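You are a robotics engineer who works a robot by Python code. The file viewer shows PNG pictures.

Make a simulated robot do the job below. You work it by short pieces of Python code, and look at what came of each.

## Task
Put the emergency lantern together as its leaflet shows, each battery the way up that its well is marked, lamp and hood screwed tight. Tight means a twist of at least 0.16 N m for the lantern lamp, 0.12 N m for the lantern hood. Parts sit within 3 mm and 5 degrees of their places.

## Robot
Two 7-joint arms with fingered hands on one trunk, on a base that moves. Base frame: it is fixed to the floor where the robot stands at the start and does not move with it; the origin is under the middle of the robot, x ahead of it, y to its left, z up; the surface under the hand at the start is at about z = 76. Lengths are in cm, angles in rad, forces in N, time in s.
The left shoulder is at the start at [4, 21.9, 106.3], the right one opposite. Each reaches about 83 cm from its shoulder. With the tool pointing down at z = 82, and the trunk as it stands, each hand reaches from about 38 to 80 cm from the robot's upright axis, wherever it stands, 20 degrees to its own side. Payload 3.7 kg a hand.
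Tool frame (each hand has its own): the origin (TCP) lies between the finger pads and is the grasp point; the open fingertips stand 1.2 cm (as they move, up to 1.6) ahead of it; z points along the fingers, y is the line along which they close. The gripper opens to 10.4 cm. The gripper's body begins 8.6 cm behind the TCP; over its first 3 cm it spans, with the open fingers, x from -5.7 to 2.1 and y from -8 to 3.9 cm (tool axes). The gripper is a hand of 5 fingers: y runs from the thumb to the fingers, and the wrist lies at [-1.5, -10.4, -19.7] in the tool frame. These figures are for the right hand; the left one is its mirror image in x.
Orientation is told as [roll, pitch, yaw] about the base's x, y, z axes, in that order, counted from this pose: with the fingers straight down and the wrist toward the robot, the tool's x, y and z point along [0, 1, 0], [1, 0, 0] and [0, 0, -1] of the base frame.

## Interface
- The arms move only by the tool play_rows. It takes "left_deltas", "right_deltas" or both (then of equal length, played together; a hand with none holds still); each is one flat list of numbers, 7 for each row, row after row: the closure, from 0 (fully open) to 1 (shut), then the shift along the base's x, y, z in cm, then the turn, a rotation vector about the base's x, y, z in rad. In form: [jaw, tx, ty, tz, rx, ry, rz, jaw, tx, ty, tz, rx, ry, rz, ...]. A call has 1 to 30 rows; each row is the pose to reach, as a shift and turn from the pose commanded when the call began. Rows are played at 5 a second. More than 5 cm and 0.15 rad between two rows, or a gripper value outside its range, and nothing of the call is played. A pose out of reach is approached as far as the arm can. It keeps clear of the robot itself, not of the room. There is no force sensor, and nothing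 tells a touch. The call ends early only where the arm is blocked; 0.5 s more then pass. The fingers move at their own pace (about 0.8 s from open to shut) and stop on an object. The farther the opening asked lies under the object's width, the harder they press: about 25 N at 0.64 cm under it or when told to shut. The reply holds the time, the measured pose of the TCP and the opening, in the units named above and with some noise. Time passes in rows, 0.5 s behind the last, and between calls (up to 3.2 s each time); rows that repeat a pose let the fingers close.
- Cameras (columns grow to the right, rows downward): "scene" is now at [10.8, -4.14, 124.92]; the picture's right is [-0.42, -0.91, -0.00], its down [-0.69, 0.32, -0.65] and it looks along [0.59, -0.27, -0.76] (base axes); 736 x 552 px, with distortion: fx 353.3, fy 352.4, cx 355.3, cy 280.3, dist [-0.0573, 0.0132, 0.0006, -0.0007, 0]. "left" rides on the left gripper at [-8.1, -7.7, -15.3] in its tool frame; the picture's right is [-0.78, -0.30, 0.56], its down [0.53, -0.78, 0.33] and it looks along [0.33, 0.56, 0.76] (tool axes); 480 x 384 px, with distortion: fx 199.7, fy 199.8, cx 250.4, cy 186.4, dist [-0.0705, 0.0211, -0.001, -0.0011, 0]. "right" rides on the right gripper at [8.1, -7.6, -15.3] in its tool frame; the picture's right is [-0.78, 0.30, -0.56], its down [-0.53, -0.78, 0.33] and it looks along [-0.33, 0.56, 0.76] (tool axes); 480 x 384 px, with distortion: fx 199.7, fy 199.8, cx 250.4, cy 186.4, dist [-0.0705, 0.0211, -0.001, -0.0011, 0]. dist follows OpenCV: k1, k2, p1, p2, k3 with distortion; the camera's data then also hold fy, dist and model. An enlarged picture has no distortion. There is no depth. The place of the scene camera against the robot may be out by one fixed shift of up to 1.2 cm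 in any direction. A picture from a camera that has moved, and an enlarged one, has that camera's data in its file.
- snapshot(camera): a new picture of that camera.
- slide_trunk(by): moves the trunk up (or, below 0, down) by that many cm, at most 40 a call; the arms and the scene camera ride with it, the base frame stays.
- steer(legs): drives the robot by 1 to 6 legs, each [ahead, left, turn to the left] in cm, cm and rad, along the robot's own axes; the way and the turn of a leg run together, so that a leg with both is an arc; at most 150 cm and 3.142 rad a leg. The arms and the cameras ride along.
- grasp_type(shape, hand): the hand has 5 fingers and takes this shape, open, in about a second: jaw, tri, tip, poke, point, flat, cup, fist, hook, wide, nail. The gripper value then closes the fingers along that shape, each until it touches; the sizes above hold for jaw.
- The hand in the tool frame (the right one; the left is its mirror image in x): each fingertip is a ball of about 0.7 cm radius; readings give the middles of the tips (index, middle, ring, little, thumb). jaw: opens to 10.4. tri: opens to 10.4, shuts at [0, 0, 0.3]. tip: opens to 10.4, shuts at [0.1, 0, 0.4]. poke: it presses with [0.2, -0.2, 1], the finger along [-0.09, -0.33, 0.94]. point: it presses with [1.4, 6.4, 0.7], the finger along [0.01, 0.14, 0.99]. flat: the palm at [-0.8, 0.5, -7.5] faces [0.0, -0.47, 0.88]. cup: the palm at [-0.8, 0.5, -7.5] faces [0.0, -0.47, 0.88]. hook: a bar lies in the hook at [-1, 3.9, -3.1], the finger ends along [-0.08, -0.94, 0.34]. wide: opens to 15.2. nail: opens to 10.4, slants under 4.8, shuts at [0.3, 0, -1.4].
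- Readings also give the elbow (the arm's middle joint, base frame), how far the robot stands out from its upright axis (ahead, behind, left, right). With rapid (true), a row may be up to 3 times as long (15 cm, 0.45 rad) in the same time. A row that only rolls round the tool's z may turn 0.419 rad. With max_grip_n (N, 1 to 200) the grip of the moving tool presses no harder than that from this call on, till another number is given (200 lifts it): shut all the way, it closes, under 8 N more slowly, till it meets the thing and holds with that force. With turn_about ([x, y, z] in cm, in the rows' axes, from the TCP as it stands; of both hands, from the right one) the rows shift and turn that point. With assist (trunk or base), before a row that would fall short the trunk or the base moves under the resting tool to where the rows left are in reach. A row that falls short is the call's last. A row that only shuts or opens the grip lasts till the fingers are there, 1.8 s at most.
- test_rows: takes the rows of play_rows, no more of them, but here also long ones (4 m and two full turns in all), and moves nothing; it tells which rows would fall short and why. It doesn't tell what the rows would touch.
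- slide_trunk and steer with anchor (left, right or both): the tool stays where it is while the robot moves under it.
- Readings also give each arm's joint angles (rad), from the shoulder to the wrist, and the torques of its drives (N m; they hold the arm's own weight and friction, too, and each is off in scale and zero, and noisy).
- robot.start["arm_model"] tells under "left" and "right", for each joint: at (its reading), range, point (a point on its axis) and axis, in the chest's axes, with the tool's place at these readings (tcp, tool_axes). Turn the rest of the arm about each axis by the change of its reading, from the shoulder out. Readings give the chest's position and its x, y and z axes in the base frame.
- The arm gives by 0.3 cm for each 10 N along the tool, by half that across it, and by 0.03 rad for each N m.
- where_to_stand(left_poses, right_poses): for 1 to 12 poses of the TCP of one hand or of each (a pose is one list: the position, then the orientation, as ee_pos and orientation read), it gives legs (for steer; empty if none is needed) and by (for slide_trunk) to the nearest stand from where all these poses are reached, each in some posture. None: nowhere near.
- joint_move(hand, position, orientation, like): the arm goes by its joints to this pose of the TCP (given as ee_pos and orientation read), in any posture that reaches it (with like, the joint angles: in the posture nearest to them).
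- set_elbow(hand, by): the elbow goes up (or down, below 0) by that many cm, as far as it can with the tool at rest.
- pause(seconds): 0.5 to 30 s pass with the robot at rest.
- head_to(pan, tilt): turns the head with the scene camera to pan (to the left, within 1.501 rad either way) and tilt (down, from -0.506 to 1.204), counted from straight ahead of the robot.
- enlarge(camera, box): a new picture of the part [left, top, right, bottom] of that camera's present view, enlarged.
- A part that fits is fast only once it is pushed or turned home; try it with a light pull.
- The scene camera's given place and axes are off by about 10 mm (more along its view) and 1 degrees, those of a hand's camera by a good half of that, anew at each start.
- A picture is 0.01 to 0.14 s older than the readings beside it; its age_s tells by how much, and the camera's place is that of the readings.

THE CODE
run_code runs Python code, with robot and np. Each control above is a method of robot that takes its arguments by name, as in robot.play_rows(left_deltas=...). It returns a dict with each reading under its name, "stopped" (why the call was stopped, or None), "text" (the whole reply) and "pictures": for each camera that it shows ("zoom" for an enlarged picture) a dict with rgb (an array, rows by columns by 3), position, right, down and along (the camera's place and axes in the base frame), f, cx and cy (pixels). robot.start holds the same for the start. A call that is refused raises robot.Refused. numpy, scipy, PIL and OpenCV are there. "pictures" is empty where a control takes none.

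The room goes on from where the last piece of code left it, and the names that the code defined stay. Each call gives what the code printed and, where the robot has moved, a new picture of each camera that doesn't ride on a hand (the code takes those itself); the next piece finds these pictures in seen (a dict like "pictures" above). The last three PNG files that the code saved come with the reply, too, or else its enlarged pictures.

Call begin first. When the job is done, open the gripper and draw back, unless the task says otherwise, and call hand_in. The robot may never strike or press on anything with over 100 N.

Request:
begin()

```text
The code runs in /workdir/runs/start0.
time: 0.0
left_ee_pos: [56.58, 2.61, 103.47]
left_orientation: [0.002, 0.002, 0.0]
left_gripper_width: 10.36
left_shape: jaw
left_fingertips: [[-0.63, 5.79, 0.26], [1.09, 5.88, 0.36], [2.75, 6.0, -0.02], [4.27, 5.67, -1.84], [-0.04, -5.83, 0.19]]
left_joint angles: [1.815, 0.298, -1.367, 1.433, -1.96, 1.593, -2.049]
left_joint torques: [16.14, 0.01, 6.96, -1.42, -0.72, -0.22, -0.02]
left_elbow: [33.7, 29.33, 114.42]
right_ee_pos: [37.28, -32.27, 107.0]
right_orientation: [0.002, 0.0, 0.0]
right_gripper_width: 10.34
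right_shape: jaw
right_fingertips: [[0.6, 5.89, 0.2], [-1.11, 5.83, 0.4], [-2.88, 5.97, 0.03], [-4.17, 5.68, -1.91], [0.0, -5.91, 0.25]]
right_joint angles: [0.063, 1.923, 0.529, 2.145, -1.367, 1.344, -2.402]
right_joint torques: [6.13, 10.27, 6.76, -2.89, -0.33, -0.47, 0.0]
right_elbow: [5.02, -51.13, 118.26]
trunk travel left (down, up): [-30.0, 17.1]
robot x, y, heading: [-0.01, -0.17, 0.003]
stands out: [64.2, 39.9, 36.2, 59.2]
chest position: [0.08, -0.14, 106.24]
chest axes: [[1.0, 0.0, -0.0012], [0.0, 1.0, 0.0015], [0.0012, -0.0015, 1.0]]
head pan, tilt: [-0.429, 0.864]
at 0 s; pictures: scene
```

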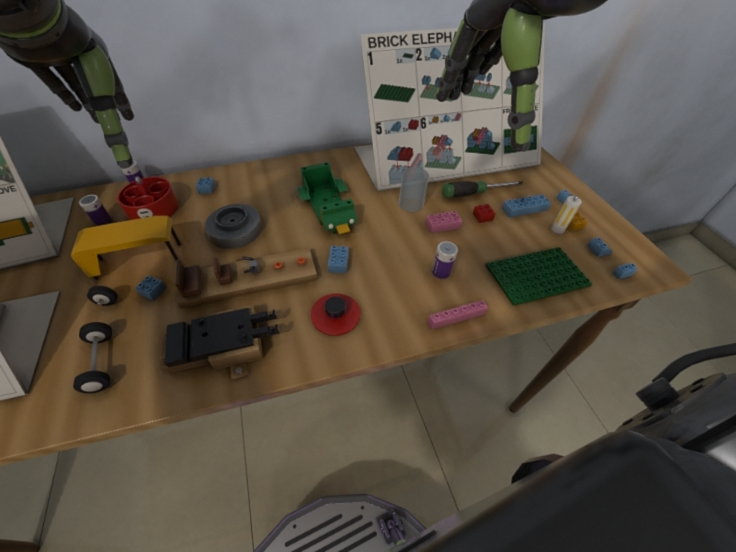

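```python
import numpy as np, cv2
from PIL import Image
print(robot.start.keys())
print(robot.start['arm_model'])
def save(p,name):
    Image.fromarray(np.asarray(p['rgb']).astype(np.uint8)).save(name)
r=robot.head_to(pan=0.35,tilt=0.75)
print(r['text'])
print({k:(v if k!='rgb' else v.shape) for k,v in r['pictures']['scene'].items()})
```

```text
dict_keys(['stopped', 'text', 'time', 'left_ee_pos', 'left_orientation', 'left_gripper_width', 'left_shape', 'left_fingertips', 'left_joint angles', 'left_joint torques', 'left_elbow', 'right_ee_pos', 'right_orientation', 'right_gripper_width', 'right_shape', 'right_fingertips', 'right_joint angles', 'right_joint torques', 'right_elbow', 'trunk travel left (down, up)', 'robot x, y, heading', 'stands out', 'chest position', 'chest axes', 'head pan, tilt', 'pictures', 'arm_model'])
{'left': {'at': [1.81567, 0.29793, -1.36659, 1.43361, -1.96035, 1.59331, -2.04989], 'range': [[-1.15192, 2.96706], [-0.40143, 2.56563], [-2.56563, 2.56563], [0.03491, 2.51327], [-2.86234, 2.86234], [-2.00713, 2.00713], [-3.00197, 3.00197]], 'point': [[3.87, 15.22, 0.04], [3.87, 22.07, 0.03], [12.69, 24.87, 2.24], [33.74, 29.52, 7.94], [38.83, 22.06, 11.11], [45.88, 4.4, 17.04], [49.19, 4.39, 12.65]], 'axis': [[0.0, -1.0, 0.0015], [-0.2436, 0.0014, 0.9699], [-0.9271, -0.2939, -0.2325], [0.2963, -0.1953, -0.9349], [-0.354, 0.8867, -0.2975], [0.7081, 0.4619, 0.5341], [-0.6029, 0.0016, 0.7978]], 'slides': [False, False, False, False, False, False, False], 'tcp': [56.35, 2.86, -2.67], 'tool_axes': [[0.0001, 1.0, -0.002], [1.0, -0.0001, 0.0013], [0.0013, -0.002, -1.0]]}, 'right': {'at': [0.06248, 1.92318, 0.52831, 2.14484, -1.36747, 1.34478, -2.40192], 'range': [[-1.15192, 2.96706], [-0.40143, 2.56563], [-2.56563, 2.56563], [0.03491, 2.51327], [-2.86234, 2.86234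], [-2.00713, 2.00713], [-3.00197, 3.00197]], 'point': [[3.87, -14.9, 0.09], [3.87, -21.76, 0.1], [3.66, -30.68, 3.39], [4.84, -51.16, 12.12], [12.36, -46.4, 15.66], [26.5, -33.33, 20.73], [29.82, -33.35, 16.35]], 'axis': [[0.0, -1.0, 0.0015], [-0.998, -0.0001, -0.0637], [-0.022, -0.938, 0.3459], [-0.5547, 0.2993, 0.7763], [0.7104, 0.6561, 0.2547], [-0.5362, 0.739, -0.4079], [0.6035, -0.0023, -0.7974]], 'slides': [False, False, False, False, False, False, False], 'tcp': [36.99, -31.88, 1.03], 'tool_axes': [[0.0017, 1.0, -0.0016], [1.0, -0.0017, 0.0021], [0.0021, -0.0016, -1.0]]}}
time: 1.5
left_ee_pos: [56.56, 2.62, 103.44]
left_orientation: [0.002, 0.002, 0.0]
left_gripper_width: 10.36
left_shape: jaw
left_fingertips: [[-0.63, 5.79, 0.26], [1.09, 5.88, 0.36], [2.75, 6.0, -0.02], [4.27, 5.67, -1.84], [-0.04, -5.83, 0.19]]
left_joint angles: [1.815, 0.298, -1.367, 1.433, -1.96, 1.593, -2.051]
left_joint torques: [15.62, -0.01, 6.19, -1.12, -0.65, -0.22, -0.07]
left_elbow: [33.47, 29.34, 114.12]
right_ee_pos: [37.27, -32.28, 107.05]
right_orientation: [0.002, 0.001, 0.0]
right_gripper_width: 10.34
right_shape: jaw
right_fingertips: [[0.6, 5.89, 0.2], [-1.11, 5.83, 0.4], [-2.88, 5.97, 0.03], [-4.17, 5.68, -1.91], [0.0, -5.91, 0.25]]
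right_joint angles: [0.063, 1.923, 0.529, 2.143, -1.365, 1.346, -2.403]
right_joint torques: [5.97, 10.31, 7.09, -3.33, -0.35, -0.41, 0.07]
right_elbow: [5.02, -51.13, 118.26]
trunk travel left (down, up): [-30.0, 17.1]
robot x, y, heading: [-0.01, -0.17, 0.003]
stands out: [64.2, 39.9, 36.2, 59.2]
chest position: [0.08, -0.14, 106.24]
chest axes: [[1.0, 0.0, -0.0012], [0.0, 1.0, 0.0015], [0.0012, -0.0015, 1.0]]
head pan, tilt: [0.349, 0.749]
Traceback (most recent call last):
  File "code1", line 10, in <module>
    print({k:(v if k!='rgb' else v.shape) for k,v in r['pictures']['scene'].items()})
                                                     ~~~~~~~~~~~~~^^^^^^^^^
KeyError: 'scene'
at 2 s; pictures: scene
```

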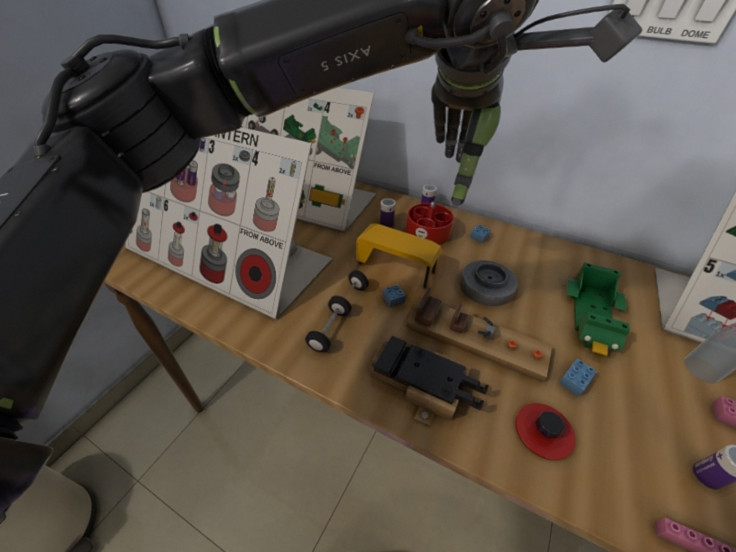

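```python
print({k:(v if k!='rgb' else v.shape) for k,v in seen['scene'].items()})
r=robot.enlarge(camera='scene',box=[110,100,350,320])
print({k:(v if k!='rgb' else v.shape) for k,v in r['pictures']['zoom'].items()})
save(r['pictures']['zoom'],'a.png')
r=robot.snapshot(camera='left'); save(r['pictures']['left'],'b.png')
print({k:(v if k!='rgb' else v.shape) for k,v in r['pictures']['left'].items()})
r=robot.snapshot(camera='right'); save(r['pictures']['right'],'c.png')
```

```text
{'position': array([ 11.81,   3.34, 126.07]), 'right': array([ 0.3424, -0.9395, -0.0018]), 'down': array([-0.6408, -0.2321, -0.7318]), 'along': array([ 0.6872,  0.2517, -0.6815]), 'f': 353.3, 'cx': 355.3, 'cy': 280.3, 'fy': 352.4, 'dist': array([-0.0573,  0.0132,  0.0006, -0.0007,  0.    ]), 'model': 'radial', 'age_s': 0.038, 'rgb': (552, 736, 3)}
{'position': array([ 11.81,   3.34, 126.07]), 'right': array([ 0.3424, -0.9395, -0.0018]), 'down': array([-0.6408, -0.2321, -0.7318]), 'along': array([ 0.6872,  0.2517, -0.6815]), 'f': 850.7, 'cx': 680.7, 'cy': 452.4, 'age_s': 0.038, 'rgb': (550, 736, 3)}
{'position': array([ 48.96,  -5.71, 118.53]), 'right': array([-0.2976, -0.7753, -0.5572]), 'down': array([-0.7785,  0.5348, -0.3284]), 'along': array([ 0.5525,  0.3361, -0.7627]), 'f': 199.7, 'cx': 250.4, 'cy': 186.4, 'fy': 199.8, 'dist': array([-0.0705,  0.0211, -0.001 , -0.0011,  0.    ]), 'model': 'radial', 'age_s': 0.033, 'rgb': (384, 480, 3)}
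at 2 s; pictures: a.png, b.png, c.png
```

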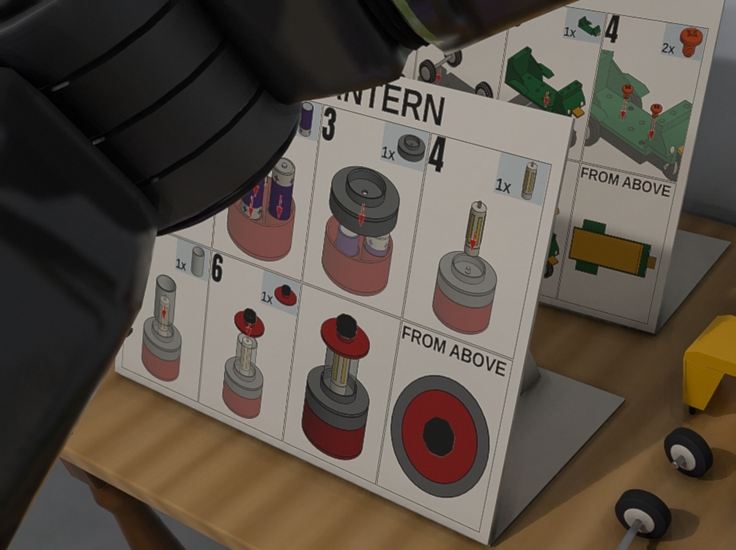

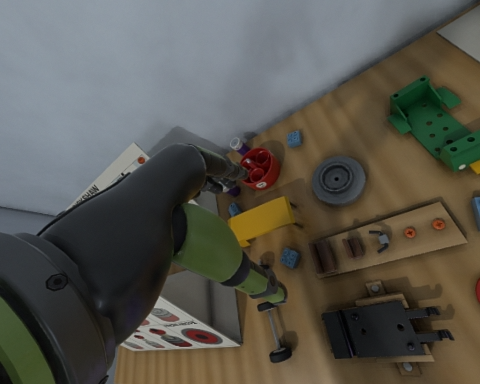

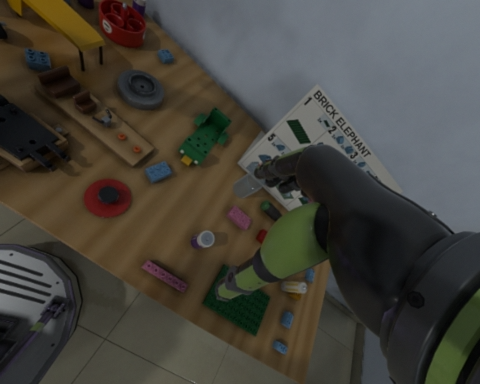

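```python
from scipy.spatial.transform import Rotation as Rot
def ray(p,u,v):
    if 'dist' in p and p.get('dist') is not None:
        K=np.array([[p['f'],0,p['cx']],[0,p.get('fy',p['f']),p['cy']],[0,0,1.]])
        xy=cv2.undistortPointsIter(np.array([[[u,v]]],dtype=np.float64),K,np.array(p['dist'],dtype=float),None,None,(3,50,1e-9))[0,0]
    else:
        xy=np.array([(u-p['cx'])/p['f'],(v-p['cy'])/p.get('fy',p['f'])])
    d=np.array(p['right'])*xy[0]+np.array(p['down'])*xy[1]+np.array(p['along'])
    return np.array(p['position'],float),d/np.linalg.norm(d)
def onz(p,u,v,z=76):
    o,d=ray(p,u,v); return o+d*(z-o[2])/d[2]
def proj(p,X):
    X=np.atleast_2d(np.array(X,float))-np.array(p['position'])
    c=np.stack([X@np.array(p['right']),X@np.array(p['down']),X@np.array(p['along'])],1)
    K=np.array([[p['f'],0,p['cx']],[0,p.get('fy',p['f']),p['cy']],[0,0,1.]])
    D=np.array(p['dist'],float) if p.get('dist') is not None else np.zeros(5)
    uv,_=cv2.projectPoints(c,np.zeros(3),np.zeros(3),K,D)
    return uv[:,0,:].squeeze()
def tri(obs):
    A=np.zeros((3,3));b=np.zeros(3)
    R=[ray(*o) for o in obs]
    for o,d in R:
        M=np.eye(3)-np.outer(d,d);A+=M;b+=M@o
    X=np.linalg.solve(A,b)
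    return X,[round(float(np.linalg.norm(np.cross(X-o,d))),2) for o,d in R]
np.set_printoptions(precision=2,suppress=True,linewidth=150)
S0=robot.start['pictures']['scene']; S1=seen['scene']
for n,(u,v) in dict(leafR=(276,318),leafL=(125,250),base=(430,232),bat1=(387,222),bat2=(428,205),deck=(490,288),hood=(545,432),edge=(400,440),edge2=(600,540),back=(560,235)).items():
    print(n,onz(S1,u,v))
for n,(u,v) in dict(base=(148,207),deck=(234,230),hood=(336,315),bat3=(442,272),lamp=(559,230),glass=(411,206),edge=(350,378),corner=(690,280),back=(300,152)).items():
    print(n,onz(S0,u,v))
print(tri([(S0,336,305),(S1,550,422)]))
print(tri([(S0,120,269*0+269),(S1,550,422)]))
```

```text
leafR [47.5  32.23 76.  ]
leafL [53.73 76.39 76.  ]
base [84.88 10.59 76.  ]
bat1 [85.47 21.72 76.  ]
bat2 [97.31 13.56 76.  ]
deck [69.52 -4.9  76.  ]
hood [ 41.34 -15.02  76.  ]
edge [33.33  4.56 76.  ]
edge2 [ 29.49 -21.2   76.  ]
back [ 94.98 -20.02  76.  ]
base [88.2  12.19 76.  ]
deck [71.83 -4.15 76.  ]
hood [ 43.07 -15.29  76.  ]
bat3 [ 43.82 -36.96  76.  ]
lamp [ 43.5  -66.51  76.  ]
glass [ 63.35 -41.78  76.  ]
edge [ 31.75 -12.82  76.  ]
corner [ 22.24 -79.48  76.  ]
back [ 95.9  -26.77  76.  ]
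(array([ 41.83, -14.89,  79.39]), [0.71, 0.71])
(array([ 18.17,  -0.59, 117.64]), [1.05, 1.05])
at 2 s; pictures: none, as the robot has not moved
```

```python
R0=np.array([[0,1,0],[1,0,0],[0,0,-1.]]).T
def rpy2R(o): return Rot.from_euler('xyz',o).as_matrix()@R0
def R2rpy(R): return Rot.from_matrix(R@R0.T).as_euler('xyz')
ST={'r':r if 'left_ee_pos' in r else robot.start,'jaw':{'left':0.,'right':0.}}
def upd(r):
    if 'left_ee_pos' in r: ST['r']=r
    return r
def pose(h):
    r=ST['r']; return np.array(r[h+'_ee_pos'],float),rpy2R(r[h+'_orientation'])
def brief(h=None):
    r=ST['r']
    for k in ([h] if h else ['left','right']):
        print(k,'t',r['time'],'pos',r[k+'_ee_pos'],'rpy',r[k+'_orientation'],'w',r[k+'_gripper_width'],'q',r[k+'_joint angles'],'stopped',r['stopped'])
def mkrows(h,pos=None,R=None,jaw=None,step=3.0,astep=0.12,n=None,hold=0):
    p0,Ra=pose(h)
    dp=np.zeros(3) if pos is None else np.array(pos,float)-p0
    rv=np.zeros(3) if R is None else Rot.from_matrix(R@Ra.T).as_rotvec()
    if n is None: n=max(1,int(np.ceil(max(np.linalg.norm(dp)/step,np.linalg.norm(rv)/astep))))
    j=ST['jaw'][h] if jaw is None else jaw
    rows=[[j,*(dp*i/n),*(rv*i/n)] for i in range(1,n+1)]
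    rows+= [rows[-1]]*hold
    return rows
def play(h,rows,**kw):
    r=robot.play_rows(**{h+'_deltas':[float(x) for row in rows for x in row]},**kw)
    ST['jaw'][h]=rows[-1][0]
    return upd(r)
def test(h,rows):
    return robot.test_rows(**{h+'_deltas':[float(x) for row in rows for x in row]})['text']
def move(h,pos=None,R=None,jaw=None,step=3.0,astep=0.12,hold=0,**kw):
    for it in range(4):
        rows=mkrows(h,pos,R,jaw,step,astep,hold=hold)
        r=play(h,rows[:30],**kw)
        if r['stopped']: print('STOPPED',r['stopped']); break
        if len(rows)<=30: break
    return r
upd(robot.pause(seconds=0.5))
print(test('left',mkrows('left',[38,30,112],R0)))
```

```text
every row is in reach
left fingertips at the last pose, as now bent (base frame): [[43.7, 29.4, 111.7], [43.8, 31.1, 111.6], [43.9, 32.8, 112.0], [43.6, 34.3, 113.9], [32.0, 30.0, 111.8]]
at 2 s; pictures: scene
```

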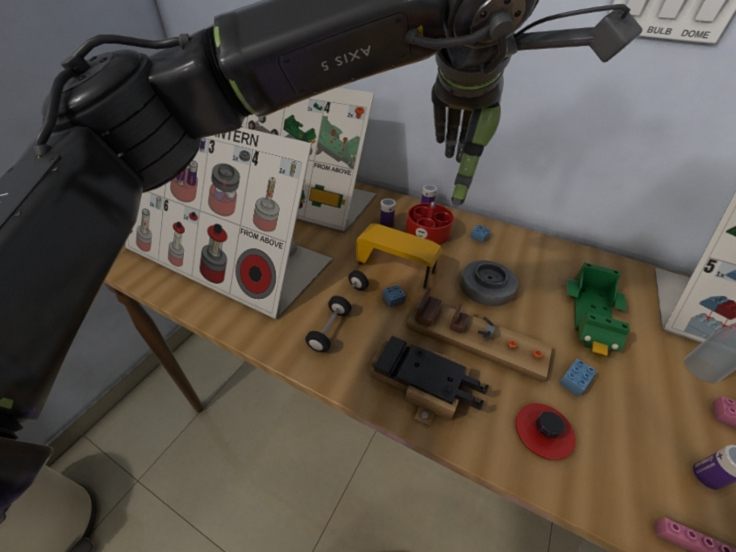

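```python
o,d=ray(S1,310,143); print(o+d*(32.2-o[1])/d[1])
move('left',[50,8,116],R0); move('left',[34,34,122],R0); brief()
r=robot.enlarge(camera='scene',box=[110,100,350,320]);save(r['pictures']['zoom'],'a.png')
```

```text
[ 67.41  32.2  101.64]
left t 7.7 pos [34.06, 33.96, 121.86] rpy [-0.003, -0.004, 0.0] w 10.36 q [2.47, 1.14, -1.351, 1.731, -1.382, 1.99, -2.496] stopped None
right t 7.7 pos [37.1, -32.04, 106.99] rpy [0.002, 0.0, 0.0] w 10.34 q [0.063, 1.922, 0.527, 2.143, -1.367, 1.346, -2.403] stopped None
at 8 s; pictures: scene, a.png
```

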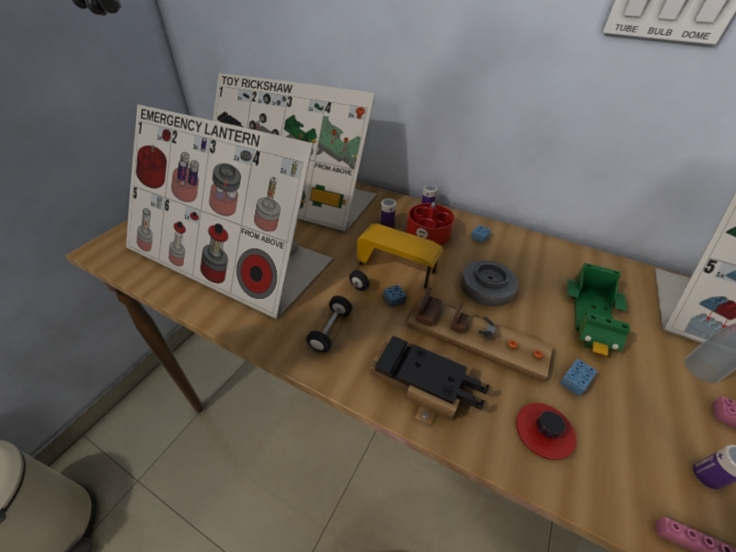

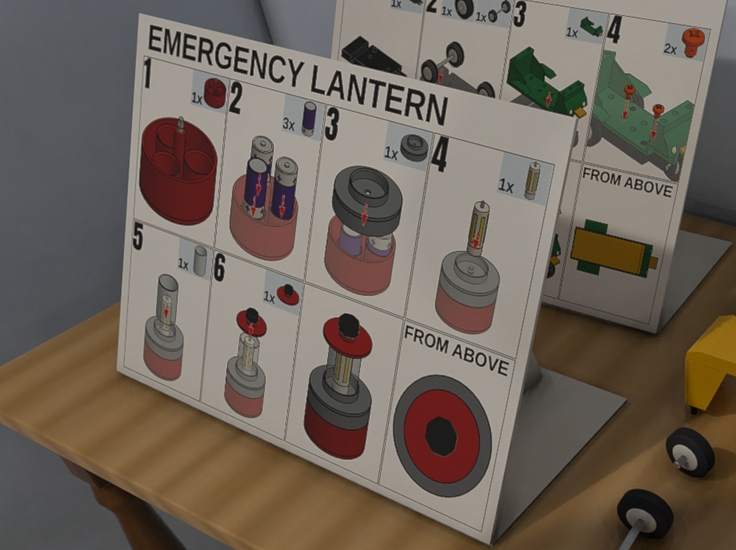

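```python
def zoom(cam,box,name=None):
    r=robot.enlarge(camera=cam,box=[float(b) for b in box]); p=r['pictures']['zoom']
    if name: save(p,name)
    return p
def snap(cam,name=None):
    r=robot.snapshot(camera=cam); upd(r); p=r['pictures'][cam]
    if name: save(p,name)
    return p
zoom('scene',[125,115,225,210],'a.png');zoom('scene',[200,140,310,240],'b.png');zoom('scene',[125,185,245,290],'c.png')
```

```text
at 8 s; pictures: a.png, b.png, c.png
```

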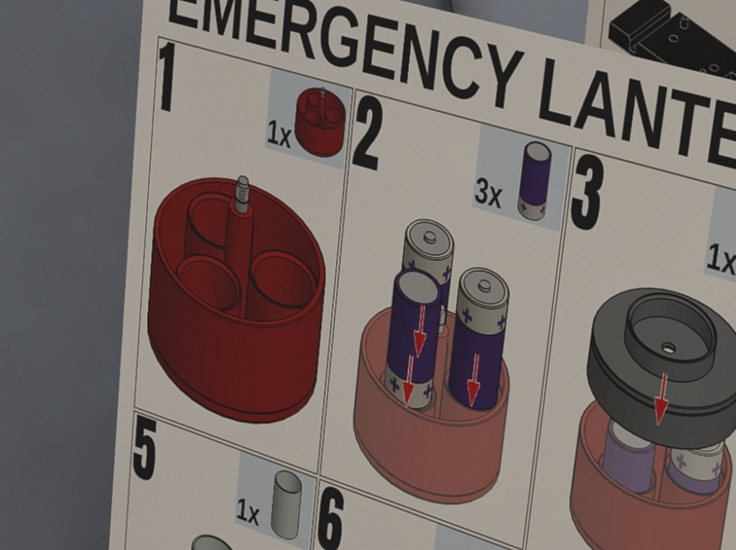

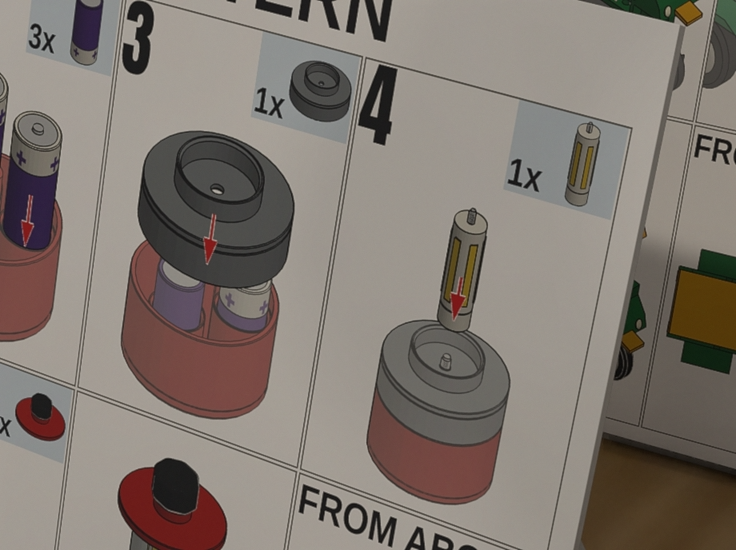

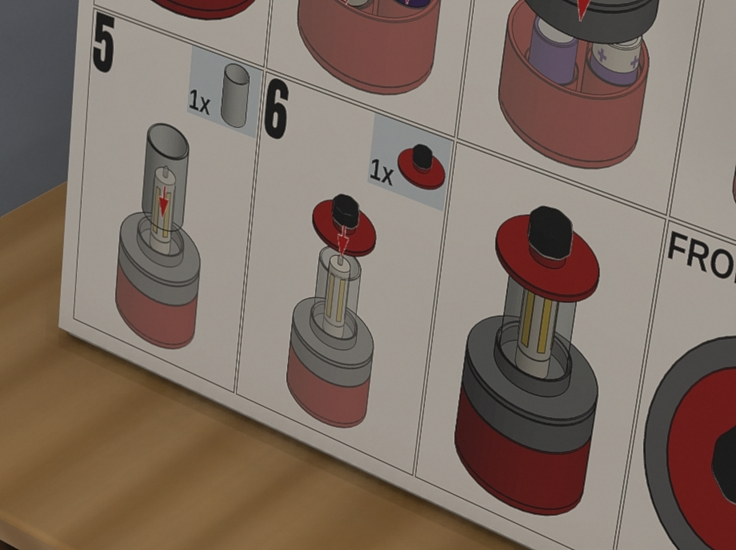

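```python
Zb1=zoom('scene',[370,175,470,250],'a.png');Zd1=zoom('scene',[445,245,535,315],'b.png');Zh1=zoom('scene',[495,390,595,470],'c.png')
```

```text
at 8 s; pictures: a.png, b.png, c.png
```

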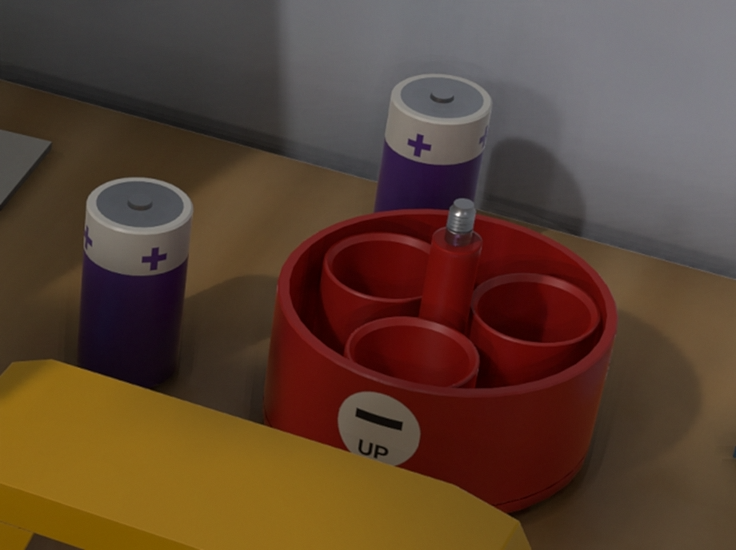

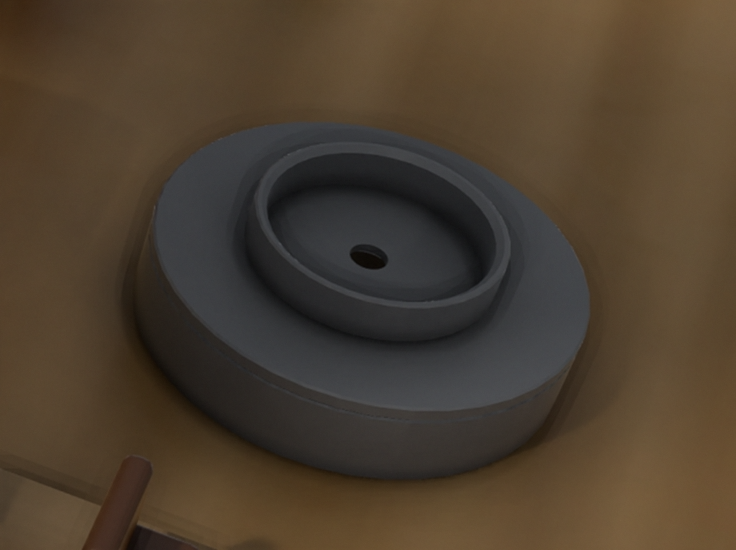

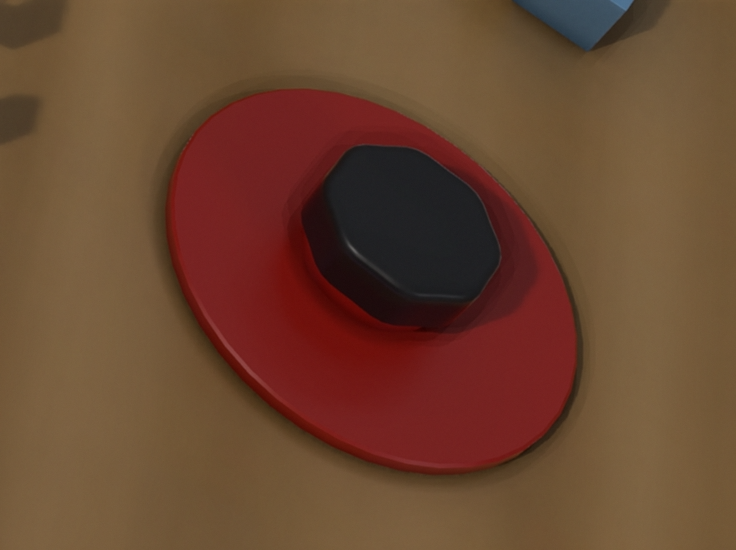

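```python
r=upd(robot.head_to(pan=-0.1,tilt=0.25)); S2=snap('scene','a.png')
r=upd(robot.head_to(pan=-0.75,tilt=0.8)); S3=snap('scene')
Zr1=zoom('scene',[200,130,600,430],'b.png')
```

```text
at 10 s; pictures: scene, a.png, b.png
```

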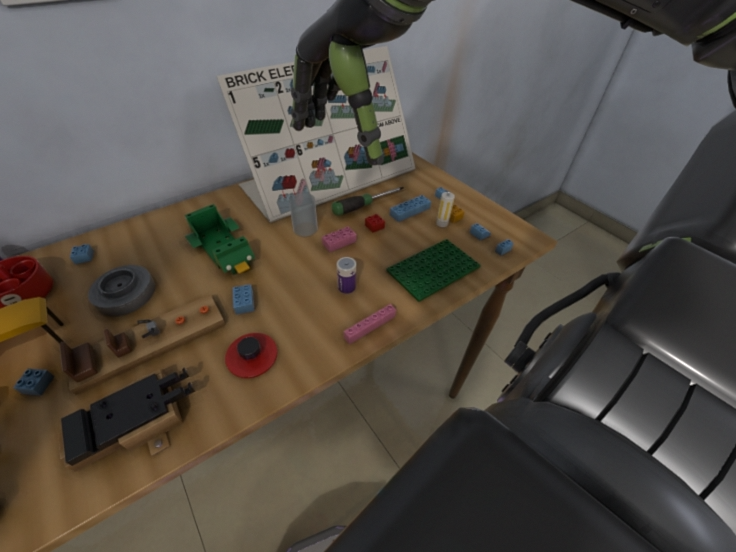

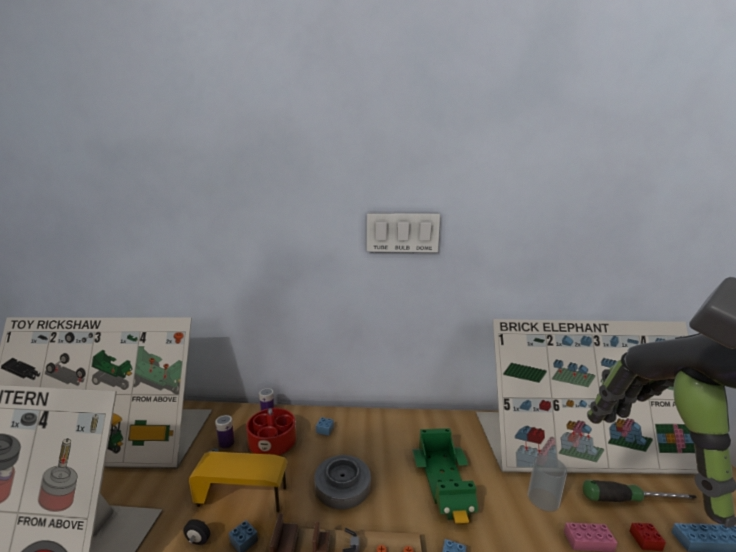

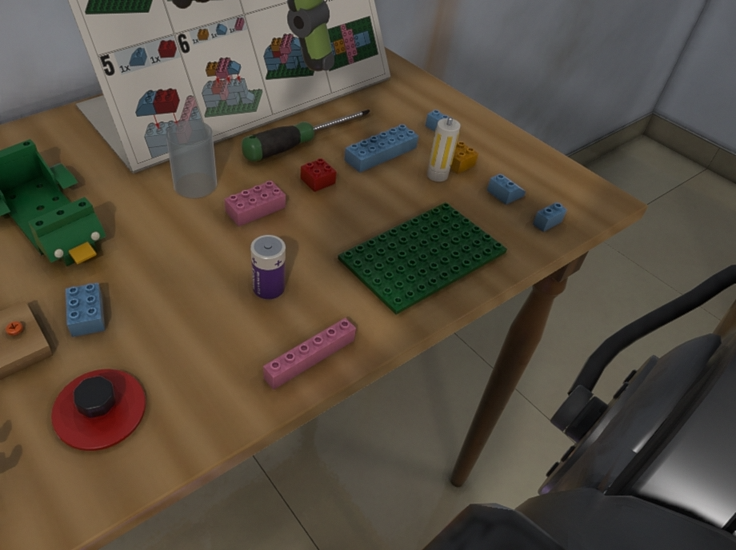

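```python
Zl1=zoom('scene',[410,180,480,235],'a.png');Zg1=zoom('scene',[265,180,345,240],'b.png');Zc1=zoom('scene',[310,248,385,303],'c.png')
```

```text
at 10 s; pictures: a.png, b.png, c.png
```

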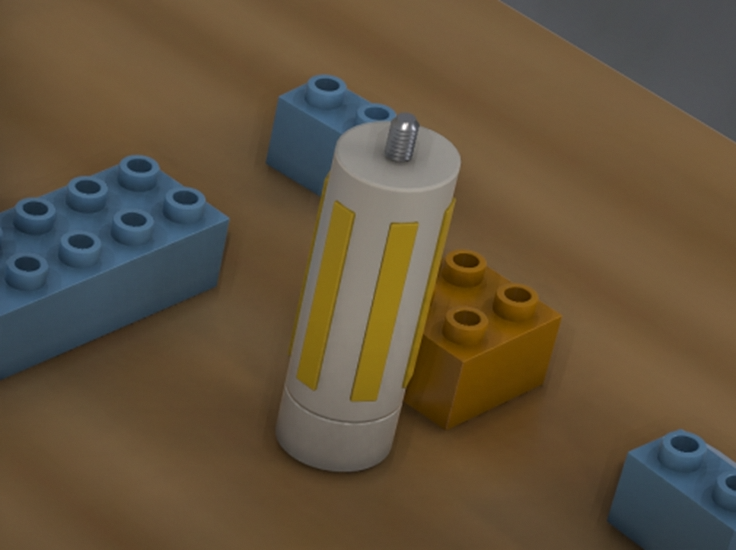

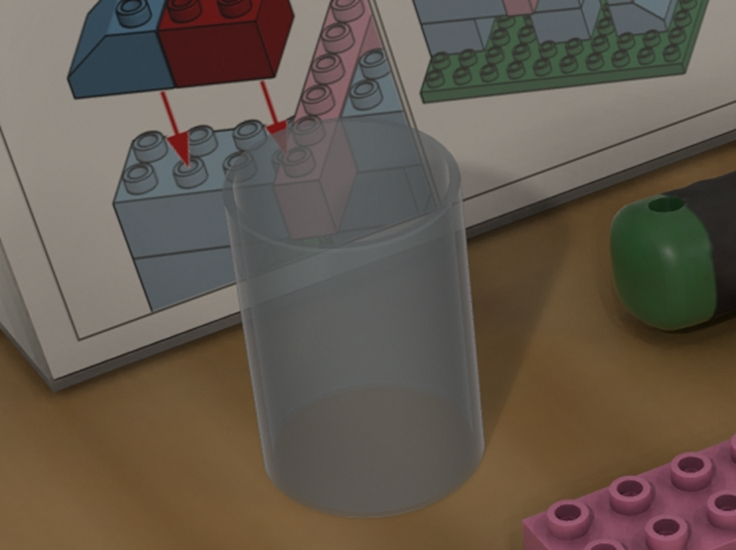

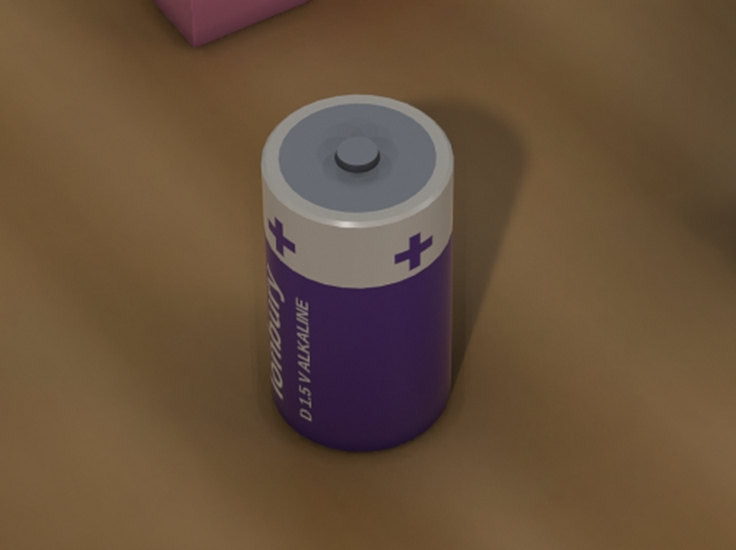

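```python
import time
for i in range(5):
    r=upd(robot.pause(seconds=1.0))
    print(r['time'],r['robot x, y, heading'],r['chest position'],r['right_ee_pos'],r['right_orientation'],r['left_ee_pos'],r['stands out'])
print(r['text'])
r=robot.snapshot(camera='right'); print(r.keys()); print(r['text'])
print(onz(S0,340,495,25),onz(S0,340,495,10))
import os; print(os.cpu_count(), cv2.__version__)
```

```text
11.4 [-0.01, -0.17, 0.003] [0.02, -0.05, 106.18] [37.09, -32.04, 107.0] [0.002, 0.0, 0.0] [34.19, 34.01, 121.95] [44.7, 39.9, 56.8, 59.0]
12.4 [-0.01, -0.17, 0.003] [0.02, -0.05, 106.18] [37.09, -32.04, 106.99] [0.002, 0.0, 0.0] [34.19, 34.01, 121.95] [44.7, 39.9, 56.8, 59.0]
13.4 [-0.01, -0.17, 0.003] [0.02, -0.05, 106.18] [37.09, -32.04, 106.99] [0.002, 0.0, 0.0] [34.19, 34.01, 121.95] [44.7, 39.9, 56.8, 59.0]
14.4 [-0.01, -0.17, 0.003] [0.02, -0.05, 106.18] [37.09, -32.04, 106.99] [0.002, 0.0, 0.0] [34.19, 34.01, 121.95] [44.7, 39.9, 56.8, 59.0]
15.4 [-0.01, -0.17, 0.003] [0.02, -0.05, 106.18] [37.09, -32.03, 106.99] [0.002, 0.0, 0.0] [34.19, 34.01, 121.95] [44.7, 39.9, 56.8, 59.0]
time: 15.4
left_ee_pos: [34.19, 34.01, 121.95]
left_orientation: [-0.004, -0.006, 0.0]
left_gripper_width: 10.36
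left_shape: jaw
left_fingertips: [[-0.63, 5.79, 0.26], [1.09, 5.88, 0.36], [2.75, 6.0, -0.02], [4.27, 5.67, -1.84], [-0.04, -5.83, 0.19]]
left_joint angles: [2.468, 1.138, -1.351, 1.728, -1.384, 1.988, -2.499]
left_joint torques: [6.25, -8.11, 4.03, -2.17, -0.52, -0.43, -0.05]
left_elbow: [13.13, 49.86, 118.24]
right_ee_pos: [37.09, -32.03, 106.99]
right_orientation: [0.002, 0.0, 0.0]
right_gripper_width: 10.34
right_shape: jaw
right_fingertips: [[0.6, 5.89, 0.2], [-1.11, 5.83, 0.4], [-2.88, 5.97, 0.03], [-4.17, 5.68, -1.91], [0.0, -5.91, 0.25]]
right_joint angles: [0.063, 1.922, 0.527, 2.143, -1.367, 1.346, -2.403]
right_joint torques: [5.79, 10.3, 6.73, -2.82, -0.35, -0.48, 0.04]
right_elbow: [5.05, -51.33, 118.28]
trunk travel left (down, up): [-30.0, 17.1]
robot x, y, heading: [-0.01, -0.17, 0.003]
stands out: [44.7, 39.9, 56.8, 59.0]
chest position: [0.02, -0.05, 106.18]
chest axes: [[1.0, 0.0, 0.0001], [0.0, 1.0, 0.0], [-0.0001, 0.0, 1.0]]
head pan, tilt: [-0.749, 0.799]
dict_keys(['stopped', 'text', 'taken', 'pictures'])
taken
[26.09 -6.9  25.  ] [28.39 -7.31 10.  ]
2 4.12.0
at 15 s; pictures: scene
```

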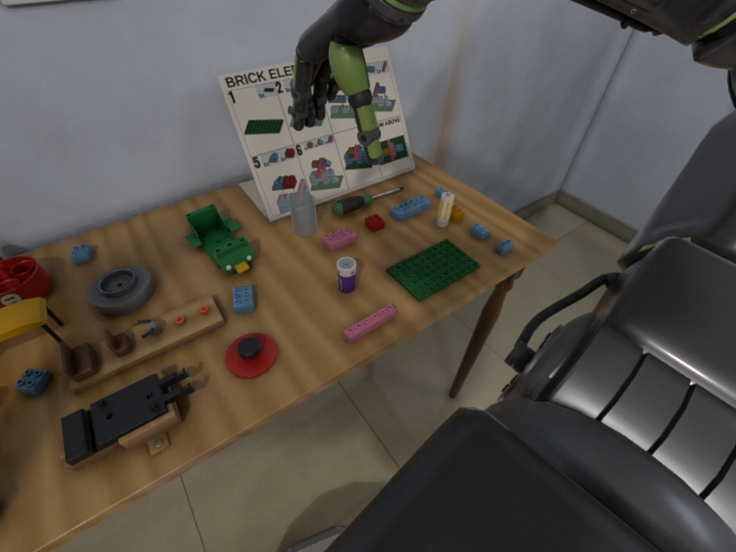

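```python
sift=cv2.SIFT_create(nfeatures=1500,contrastThreshold=0.015)
VIEWS=[]
def collect(cam,k=None):
    W,H=(736,552) if cam=='scene' else (480,384)
    k=k or (2 if cam=='scene' else 3)
    xy=[];ds=[];ims=[]
    for i in range(k):
        for j in range(k):
            p=zoom(cam,[W*i/k,H*j/k,W*(i+1)/k,H*(j+1)/k])
            g=cv2.cvtColor(np.asarray(p['rgb']).astype(np.uint8),cv2.COLOR_RGB2GRAY)
            kp,d=sift.detectAndCompute(g,None)
            ims.append(p)
            if d is None: continue
            uv=np.array([q.pt for q in kp])
            xy.append((uv-[p['cx'],p['cy']])/p['f']); ds.append(d)
    V=dict(cam=cam,pos=np.array(p['position']),R=np.array([p['right'],p['down'],p['along']]).T,xy=np.vstack(xy),d=np.vstack(ds),ims=ims,r=ST['r'])
    VIEWS.append(V); return V
t=time.time()
V=collect('right'); print(len(V['xy']),time.time()-t,[(p['f'],p['cx'],p['cy'],p['rgb'].shape) for p in V['ims']])
V=collect('scene'); print(len(V['xy']),time.time()-t,[(p['f'],p['cx'],p['cy'],p['rgb'].shape) for p in V['ims']])
PR=[([45,-25,99],[0,0,0.6]),([52,-38,99],[0,0,1.2]),([55,-15,99],[0,0,1.6]),([50,-15,102],[0,-0.5,0.5]),([42,-25,102],[0,-0.6,-0.2]),([42,-45,99],[0,0,-0.5]),([45,-50,99],[0.3,-0.3,0.4])]
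for P,o in PR: print(P,o,test('right',mkrows('right',P,rpy2R(o)))[:200])
save(VIEWS[0]['ims'][0],'a.png')
```

```text
2636 4.305545091629028 [(555.6, 735.8, 548.1, (384, 480, 3)), (553.0, 733.4, 174.2, (384, 480, 3)), (552.5, 733.7, -197.0, (384, 480, 3)), (558.2, 269.8, 548.0, (384, 480, 3)), (587.2, 271.4, 174.6, (384, 480, 3)), (549.0, 269.3, -193.1, (384, 480, 3)), (550.2, -194.7, 545.6, (384, 480, 3)), (547.7, -192.9, 174.4, (384, 480, 3)), (547.2, -193.4, -194.4, (384, 480, 3))]
2712 8.650071859359741 [(658.7, 707.6, 558.3, (550, 736, 3)), (662.6, 708.7, 8.8, (550, 736, 3)), (655.6, -22.0, 558.3, (550, 736, 3)), (659.4, -23.3, 8.9, (550, 736, 3))]
[45, -25, 99] [0, 0, 0.6] every row is in reach
right fingertips at the last pose, as now bent (base frame): [[49.5, -21.3, 98.8], [50.5, -22.6, 98.7], [51.5, -24.1, 99.1], [52.2, -25.4, 101.1], [40.2, -28.4, 98.9]]
[52, -38, 99] [0, 0, 1.2] right hand would fall short: row 4, 5, 6, 7, 8, 9, 10, 11 (row 4: joint 7 at its end (1 is at the shoulder); short by 0.4 cm and 0.035 rad; another posture of the arm reaches the last pose; with assis
[55, -15, 99] [0, 0, 1.6] right hand would fall short: row 6, 7, 8, 9, 10, 11, 12, 13, 14 (row 6: joint 1, 7 at its end (1 is at the shoulder); short by 0.6 cm and 0.035 rad; another posture of the arm reaches the last pose; w
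[50, -15, 102] [0, -0.5, 0.5] every row is in reach
right fingertips at the last pose, as now bent (base frame): [[54.4, -12.0, 104.7], [55.3, -13.5, 104.6], [55.9, -15.1, 105.0], [55.7, -16.9, 106.5], [45.6, -17.5, 99.1]]
[42, -25, 102] [0, -0.6, -0.2] right hand would fall short: row 5, 6 (row 5: joint 4 at its end (1 is at the shoulder); short by 1.6 cm and 0.105 rad; the last pose is in reach with the trunk moved by -10.0 cm; with assist the robo
[42, -45, 99] [0, 0, -0.5] every row is in reach
right fingertips at the last pose, as now bent (base frame): [[47.4, -47.3, 98.8], [46.7, -48.9, 98.7], [45.9, -50.4, 99.1], [45.0, -51.6, 101.1], [36.9, -42.2, 98.9]]
[45, -50, 99] [0.3, -0.3, 0.4] right hand would fall short: row 5, 6, 7, 8 (row 5: joint 7 at its end (1 is at the shoulder); short by 2.2 cm and 0.052 rad; another posture of the arm reaches the last pose; with assist the robot lo
at 15 s; pictures: scene, a.png
```

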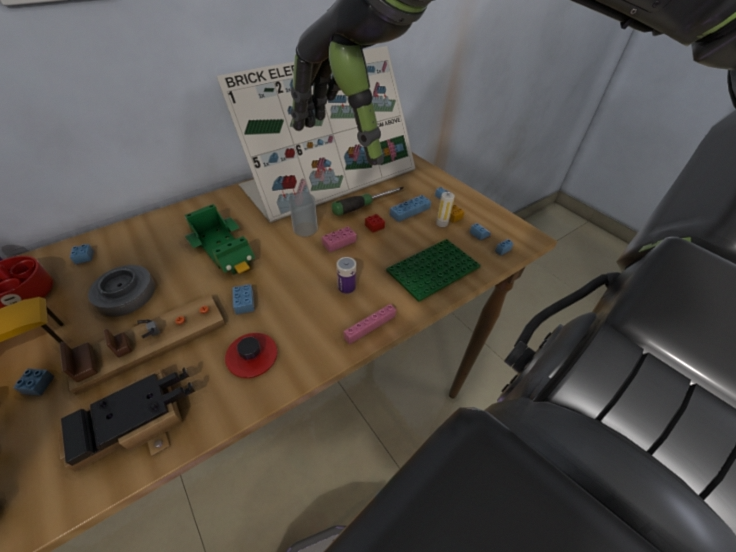

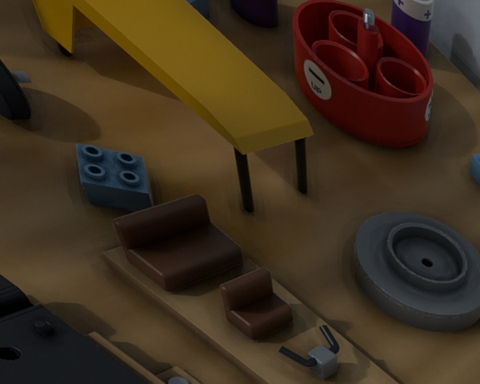

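```python
AM=robot.start['arm_model']
def rod(a,t):
    K=np.array([[0,-a[2],a[1]],[a[2],0,-a[0]],[-a[1],a[0],0]]); return np.eye(3)+np.sin(t)*K+(1-np.cos(t))*K@K
MD={h:dict(at=np.array(AM[h]['at']),rng=np.array(AM[h]['range']),pt=np.array(AM[h]['point']),ax=np.array([np.array(a)/np.linalg.norm(a) for a in AM[h]['axis']]),tcp=np.array(AM[h]['tcp']),Rt=Rot.from_matrix(np.array(AM[h]['tool_axes']).T).as_matrix()) for h in AM}
def fk(h,q,full=False):
    m=MD[h];R=np.eye(3);t=np.zeros(3);P=[];A=[]
    for i in range(7):
        P.append(R@m['pt'][i]+t);A.append(R@m['ax'][i])
        Ri=rod(m['ax'][i],q[i]-m['at'][i]); ti=m['pt'][i]-Ri@m['pt'][i]
        t=R@ti+t;R=R@Ri
    p=R@m['tcp']+t;Rt=R@m['Rt']
    return (p,Rt,np.array(P),np.array(A)) if full else (p,Rt)
def chest():
    r=ST['r'];return np.array(r['chest position']),np.array(r['chest axes']).T
def ik(h,p,R,q0,ch=None,iters=60,margin=0.03):
    c,Rc=ch or chest(); p=Rc.T@(np.array(p)-c);R=Rc.T@R
    q=np.array(q0,float);m=MD[h];lo=m['rng'][:,0]+margin;hi=m['rng'][:,1]-margin
    for it in range(iters):
        pp,RR,P,A=fk(h,q,True)
        e=np.r_[(p-pp)/30,Rot.from_matrix(R@RR.T).as_rotvec()]
        if np.linalg.norm(e)<1e-3: return q,True
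        J=np.vstack([np.cross(A,pp-P).T/30,A.T])
        for k in range(3):
            dq=J.T@np.linalg.solve(J@J.T+1e-3*np.eye(6),e)
            bad=((q<=lo+1e-6)&(dq<0))|((q>=hi-1e-6)&(dq>0))
            if not bad.any(): break
            J[:,bad]=0
        s=np.abs(dq).max()
        if s>0.3:dq*=0.3/s
        q=np.clip(q+dq,lo,hi)
    return q,False
def qnow(h): return np.array(ST['r'][h+'_joint angles'])
c,Rc=chest()
for h in ['left','right']:
    p,R,P,A=fk(h,qnow(h),True); print(h,Rc@p+c,R2rpy(Rc@R),pose(h)[0],(Rc@P.T).T+c)
for P,o in [([45,-25,99],[0,0,0.6]),([55,-15,99],[0,0,0.0]),([50,-15,102],[0,-0.5,0.5]),([48,-30,104],[0,-0.4,-0.2]),([42,-45,99],[0,0,-0.5]),([48,-30,97],[0,0,-1.0])]:
    rows=mkrows('right',P,rpy2R(o)); t=test('right',rows)
    if not t.startswith('every'): print('skip',P,t[:200]); continue
    move('right',P,rpy2R(o)); upd(robot.pause(seconds=0.7)); V=collect('right'); brief('right')
```

```text
left [ 33.96  34.14 121.98] [-0.   -0.01 -0.  ] [ 34.19  34.01 121.95] [[  3.89  15.17 106.22]
 [  3.89  22.02 106.21]
 [  6.37  30.66 109.32]
 [ 12.94  50.02 118.24]
 [ 16.71  46.58 126.33]
 [ 23.39  35.72 141.64]
 [ 26.73  35.7  137.27]]
right [ 37.02 -31.99 107.2 ] [-0. -0. -0.] [ 37.09 -32.03 106.99] [[  3.89 -14.95 106.27]
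 [  3.89 -21.81 106.28]
 [  3.68 -30.73 109.56]
 [  4.86 -51.22 118.26]
 [ 12.39 -46.49 121.81]
 [ 26.55 -33.45 126.91]
 [ 29.86 -33.47 122.53]]
right t 17.9 pos [45.24, -25.0, 99.06] rpy [-0.003, 0.004, 0.596] w 10.34 q [-0.597, 2.035, 0.806, 1.97, -1.244, 0.922, -3.009] stopped None
right t 20.8 pos [55.04, -15.2, 99.13] rpy [0.001, -0.001, 0.006] w 10.34 q [-0.826, 2.553, 0.951, 1.733, -1.576, 0.995, -2.026] stopped None
right t 23.3 pos [50.1, -14.84, 102.06] rpy [0.004, -0.504, 0.491] w 10.34 q [-0.777, 2.093, 0.944, 2.194, -2.197, 0.562, -2.016] stopped None
right t 25.9 pos [47.61, -30.07, 103.91] rpy [0.001, -0.4, -0.196] w 10.34 q [-0.55, 1.946, 0.888, 2.264, -2.131, 1.216, -1.81] stopped None
right t 28.4 pos [42.1, -44.72, 99.18] rpy [-0.001, 0.002, -0.502] w 10.34 q [-0.461, 1.663, 0.838, 2.002, -1.873, 1.513, -2.183] stopped None
right t 31.1 pos [47.88, -30.31, 96.81] rpy [-0.004, -0.001, -0.996] w 10.34 q [-0.784, 2.347, 0.89, 1.915, -1.702, 1.578, -1.197] stopped None
at 31 s; pictures: scene, 126_zoom.png, 127_zoom.png, 128_zoom.png
```

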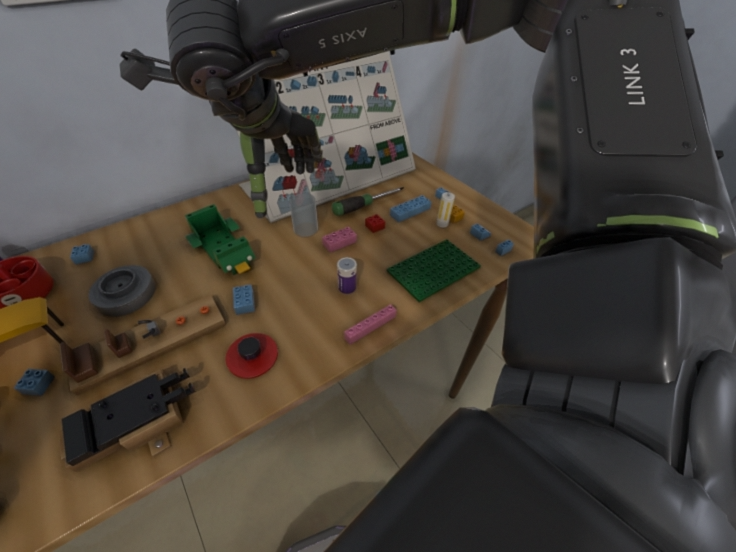

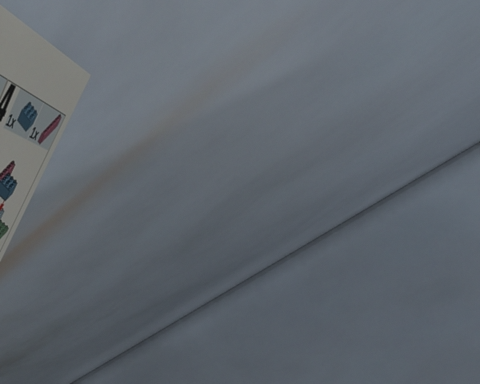

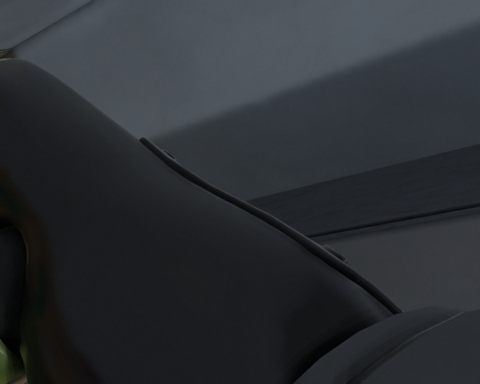

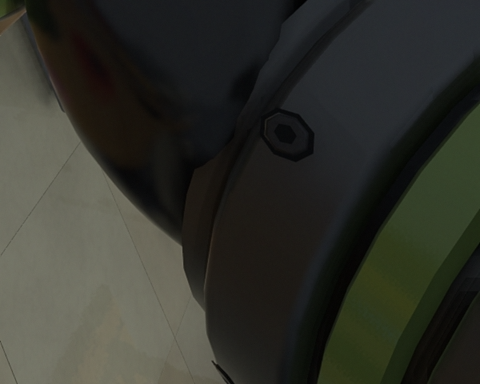

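```python
move('right',[38,-42,110],R0)
upd(robot.head_to(pan=0.0,tilt=0.8))
V=collect('left')
for P,o in [([42,18,110],[0,0,0.0]),([48,12,100],[0,0,-0.5]),([60,8,100],[0,0,0.0]),([52,8,104],[0,-0.5,-0.4]),([50,-5,100],[0,0,-0.6]),([48,5,103],[0,-0.3,0.3]),([50,5,100],[0,0,0.8])]:
    rows=mkrows('left',P,rpy2R(o)); t=test('left',rows)
    if not t.startswith('every'): print('skip',P,t[:200]); continue
    move('left',P,rpy2R(o)); upd(robot.pause(seconds=0.7)); V=collect('left'); brief('left')
snap('left','a.png');
```

```text
left t 39.0 pos [42.02, 17.86, 110.18] rpy [0.001, 0.0, 0.0] w 10.36 q [2.227, 0.878, -1.508, 2.005, -1.536, 1.632, -2.012] stopped None
left t 41.2 pos [47.91, 11.96, 100.08] rpy [0.0, 0.0, -0.496] w 10.36 q [1.936, 0.82, -1.562, 1.929, -1.634, 1.218, -2.463] stopped None
left t 43.3 pos [60.2, 8.01, 99.91] rpy [0.001, 0.007, -0.007] w 10.36 q [1.922, 0.417, -1.669, 1.405, -1.801, 1.314, -2.117] stopped None
left t 45.7 pos [51.77, 8.12, 103.89] rpy [-0.004, -0.507, -0.395] w 10.36 q [1.929, 0.848, -1.628, 2.133, -2.278, 0.981, -1.939] stopped None
left t 47.9 pos [49.9, -4.99, 100.1] rpy [-0.002, 0.003, -0.599] w 10.36 q [1.944, 0.321, -1.609, 1.62, -1.649, 1.148, -2.356] stopped None
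left t 50.6 pos [48.17, 4.92, 103.04] rpy [-0.002, -0.305, 0.297] w 10.36 q [2.178, 0.346, -1.772, 1.977, -1.946, 1.655, -1.271] stopped None
left t 52.8 pos [50.12, 4.99, 99.89] rpy [0.002, 0.006, 0.799] w 10.36 q [2.107, 0.197, -1.817, 1.56, -1.606, 1.77, -1.101] stopped None
at 53 s; pictures: scene, a.png
```

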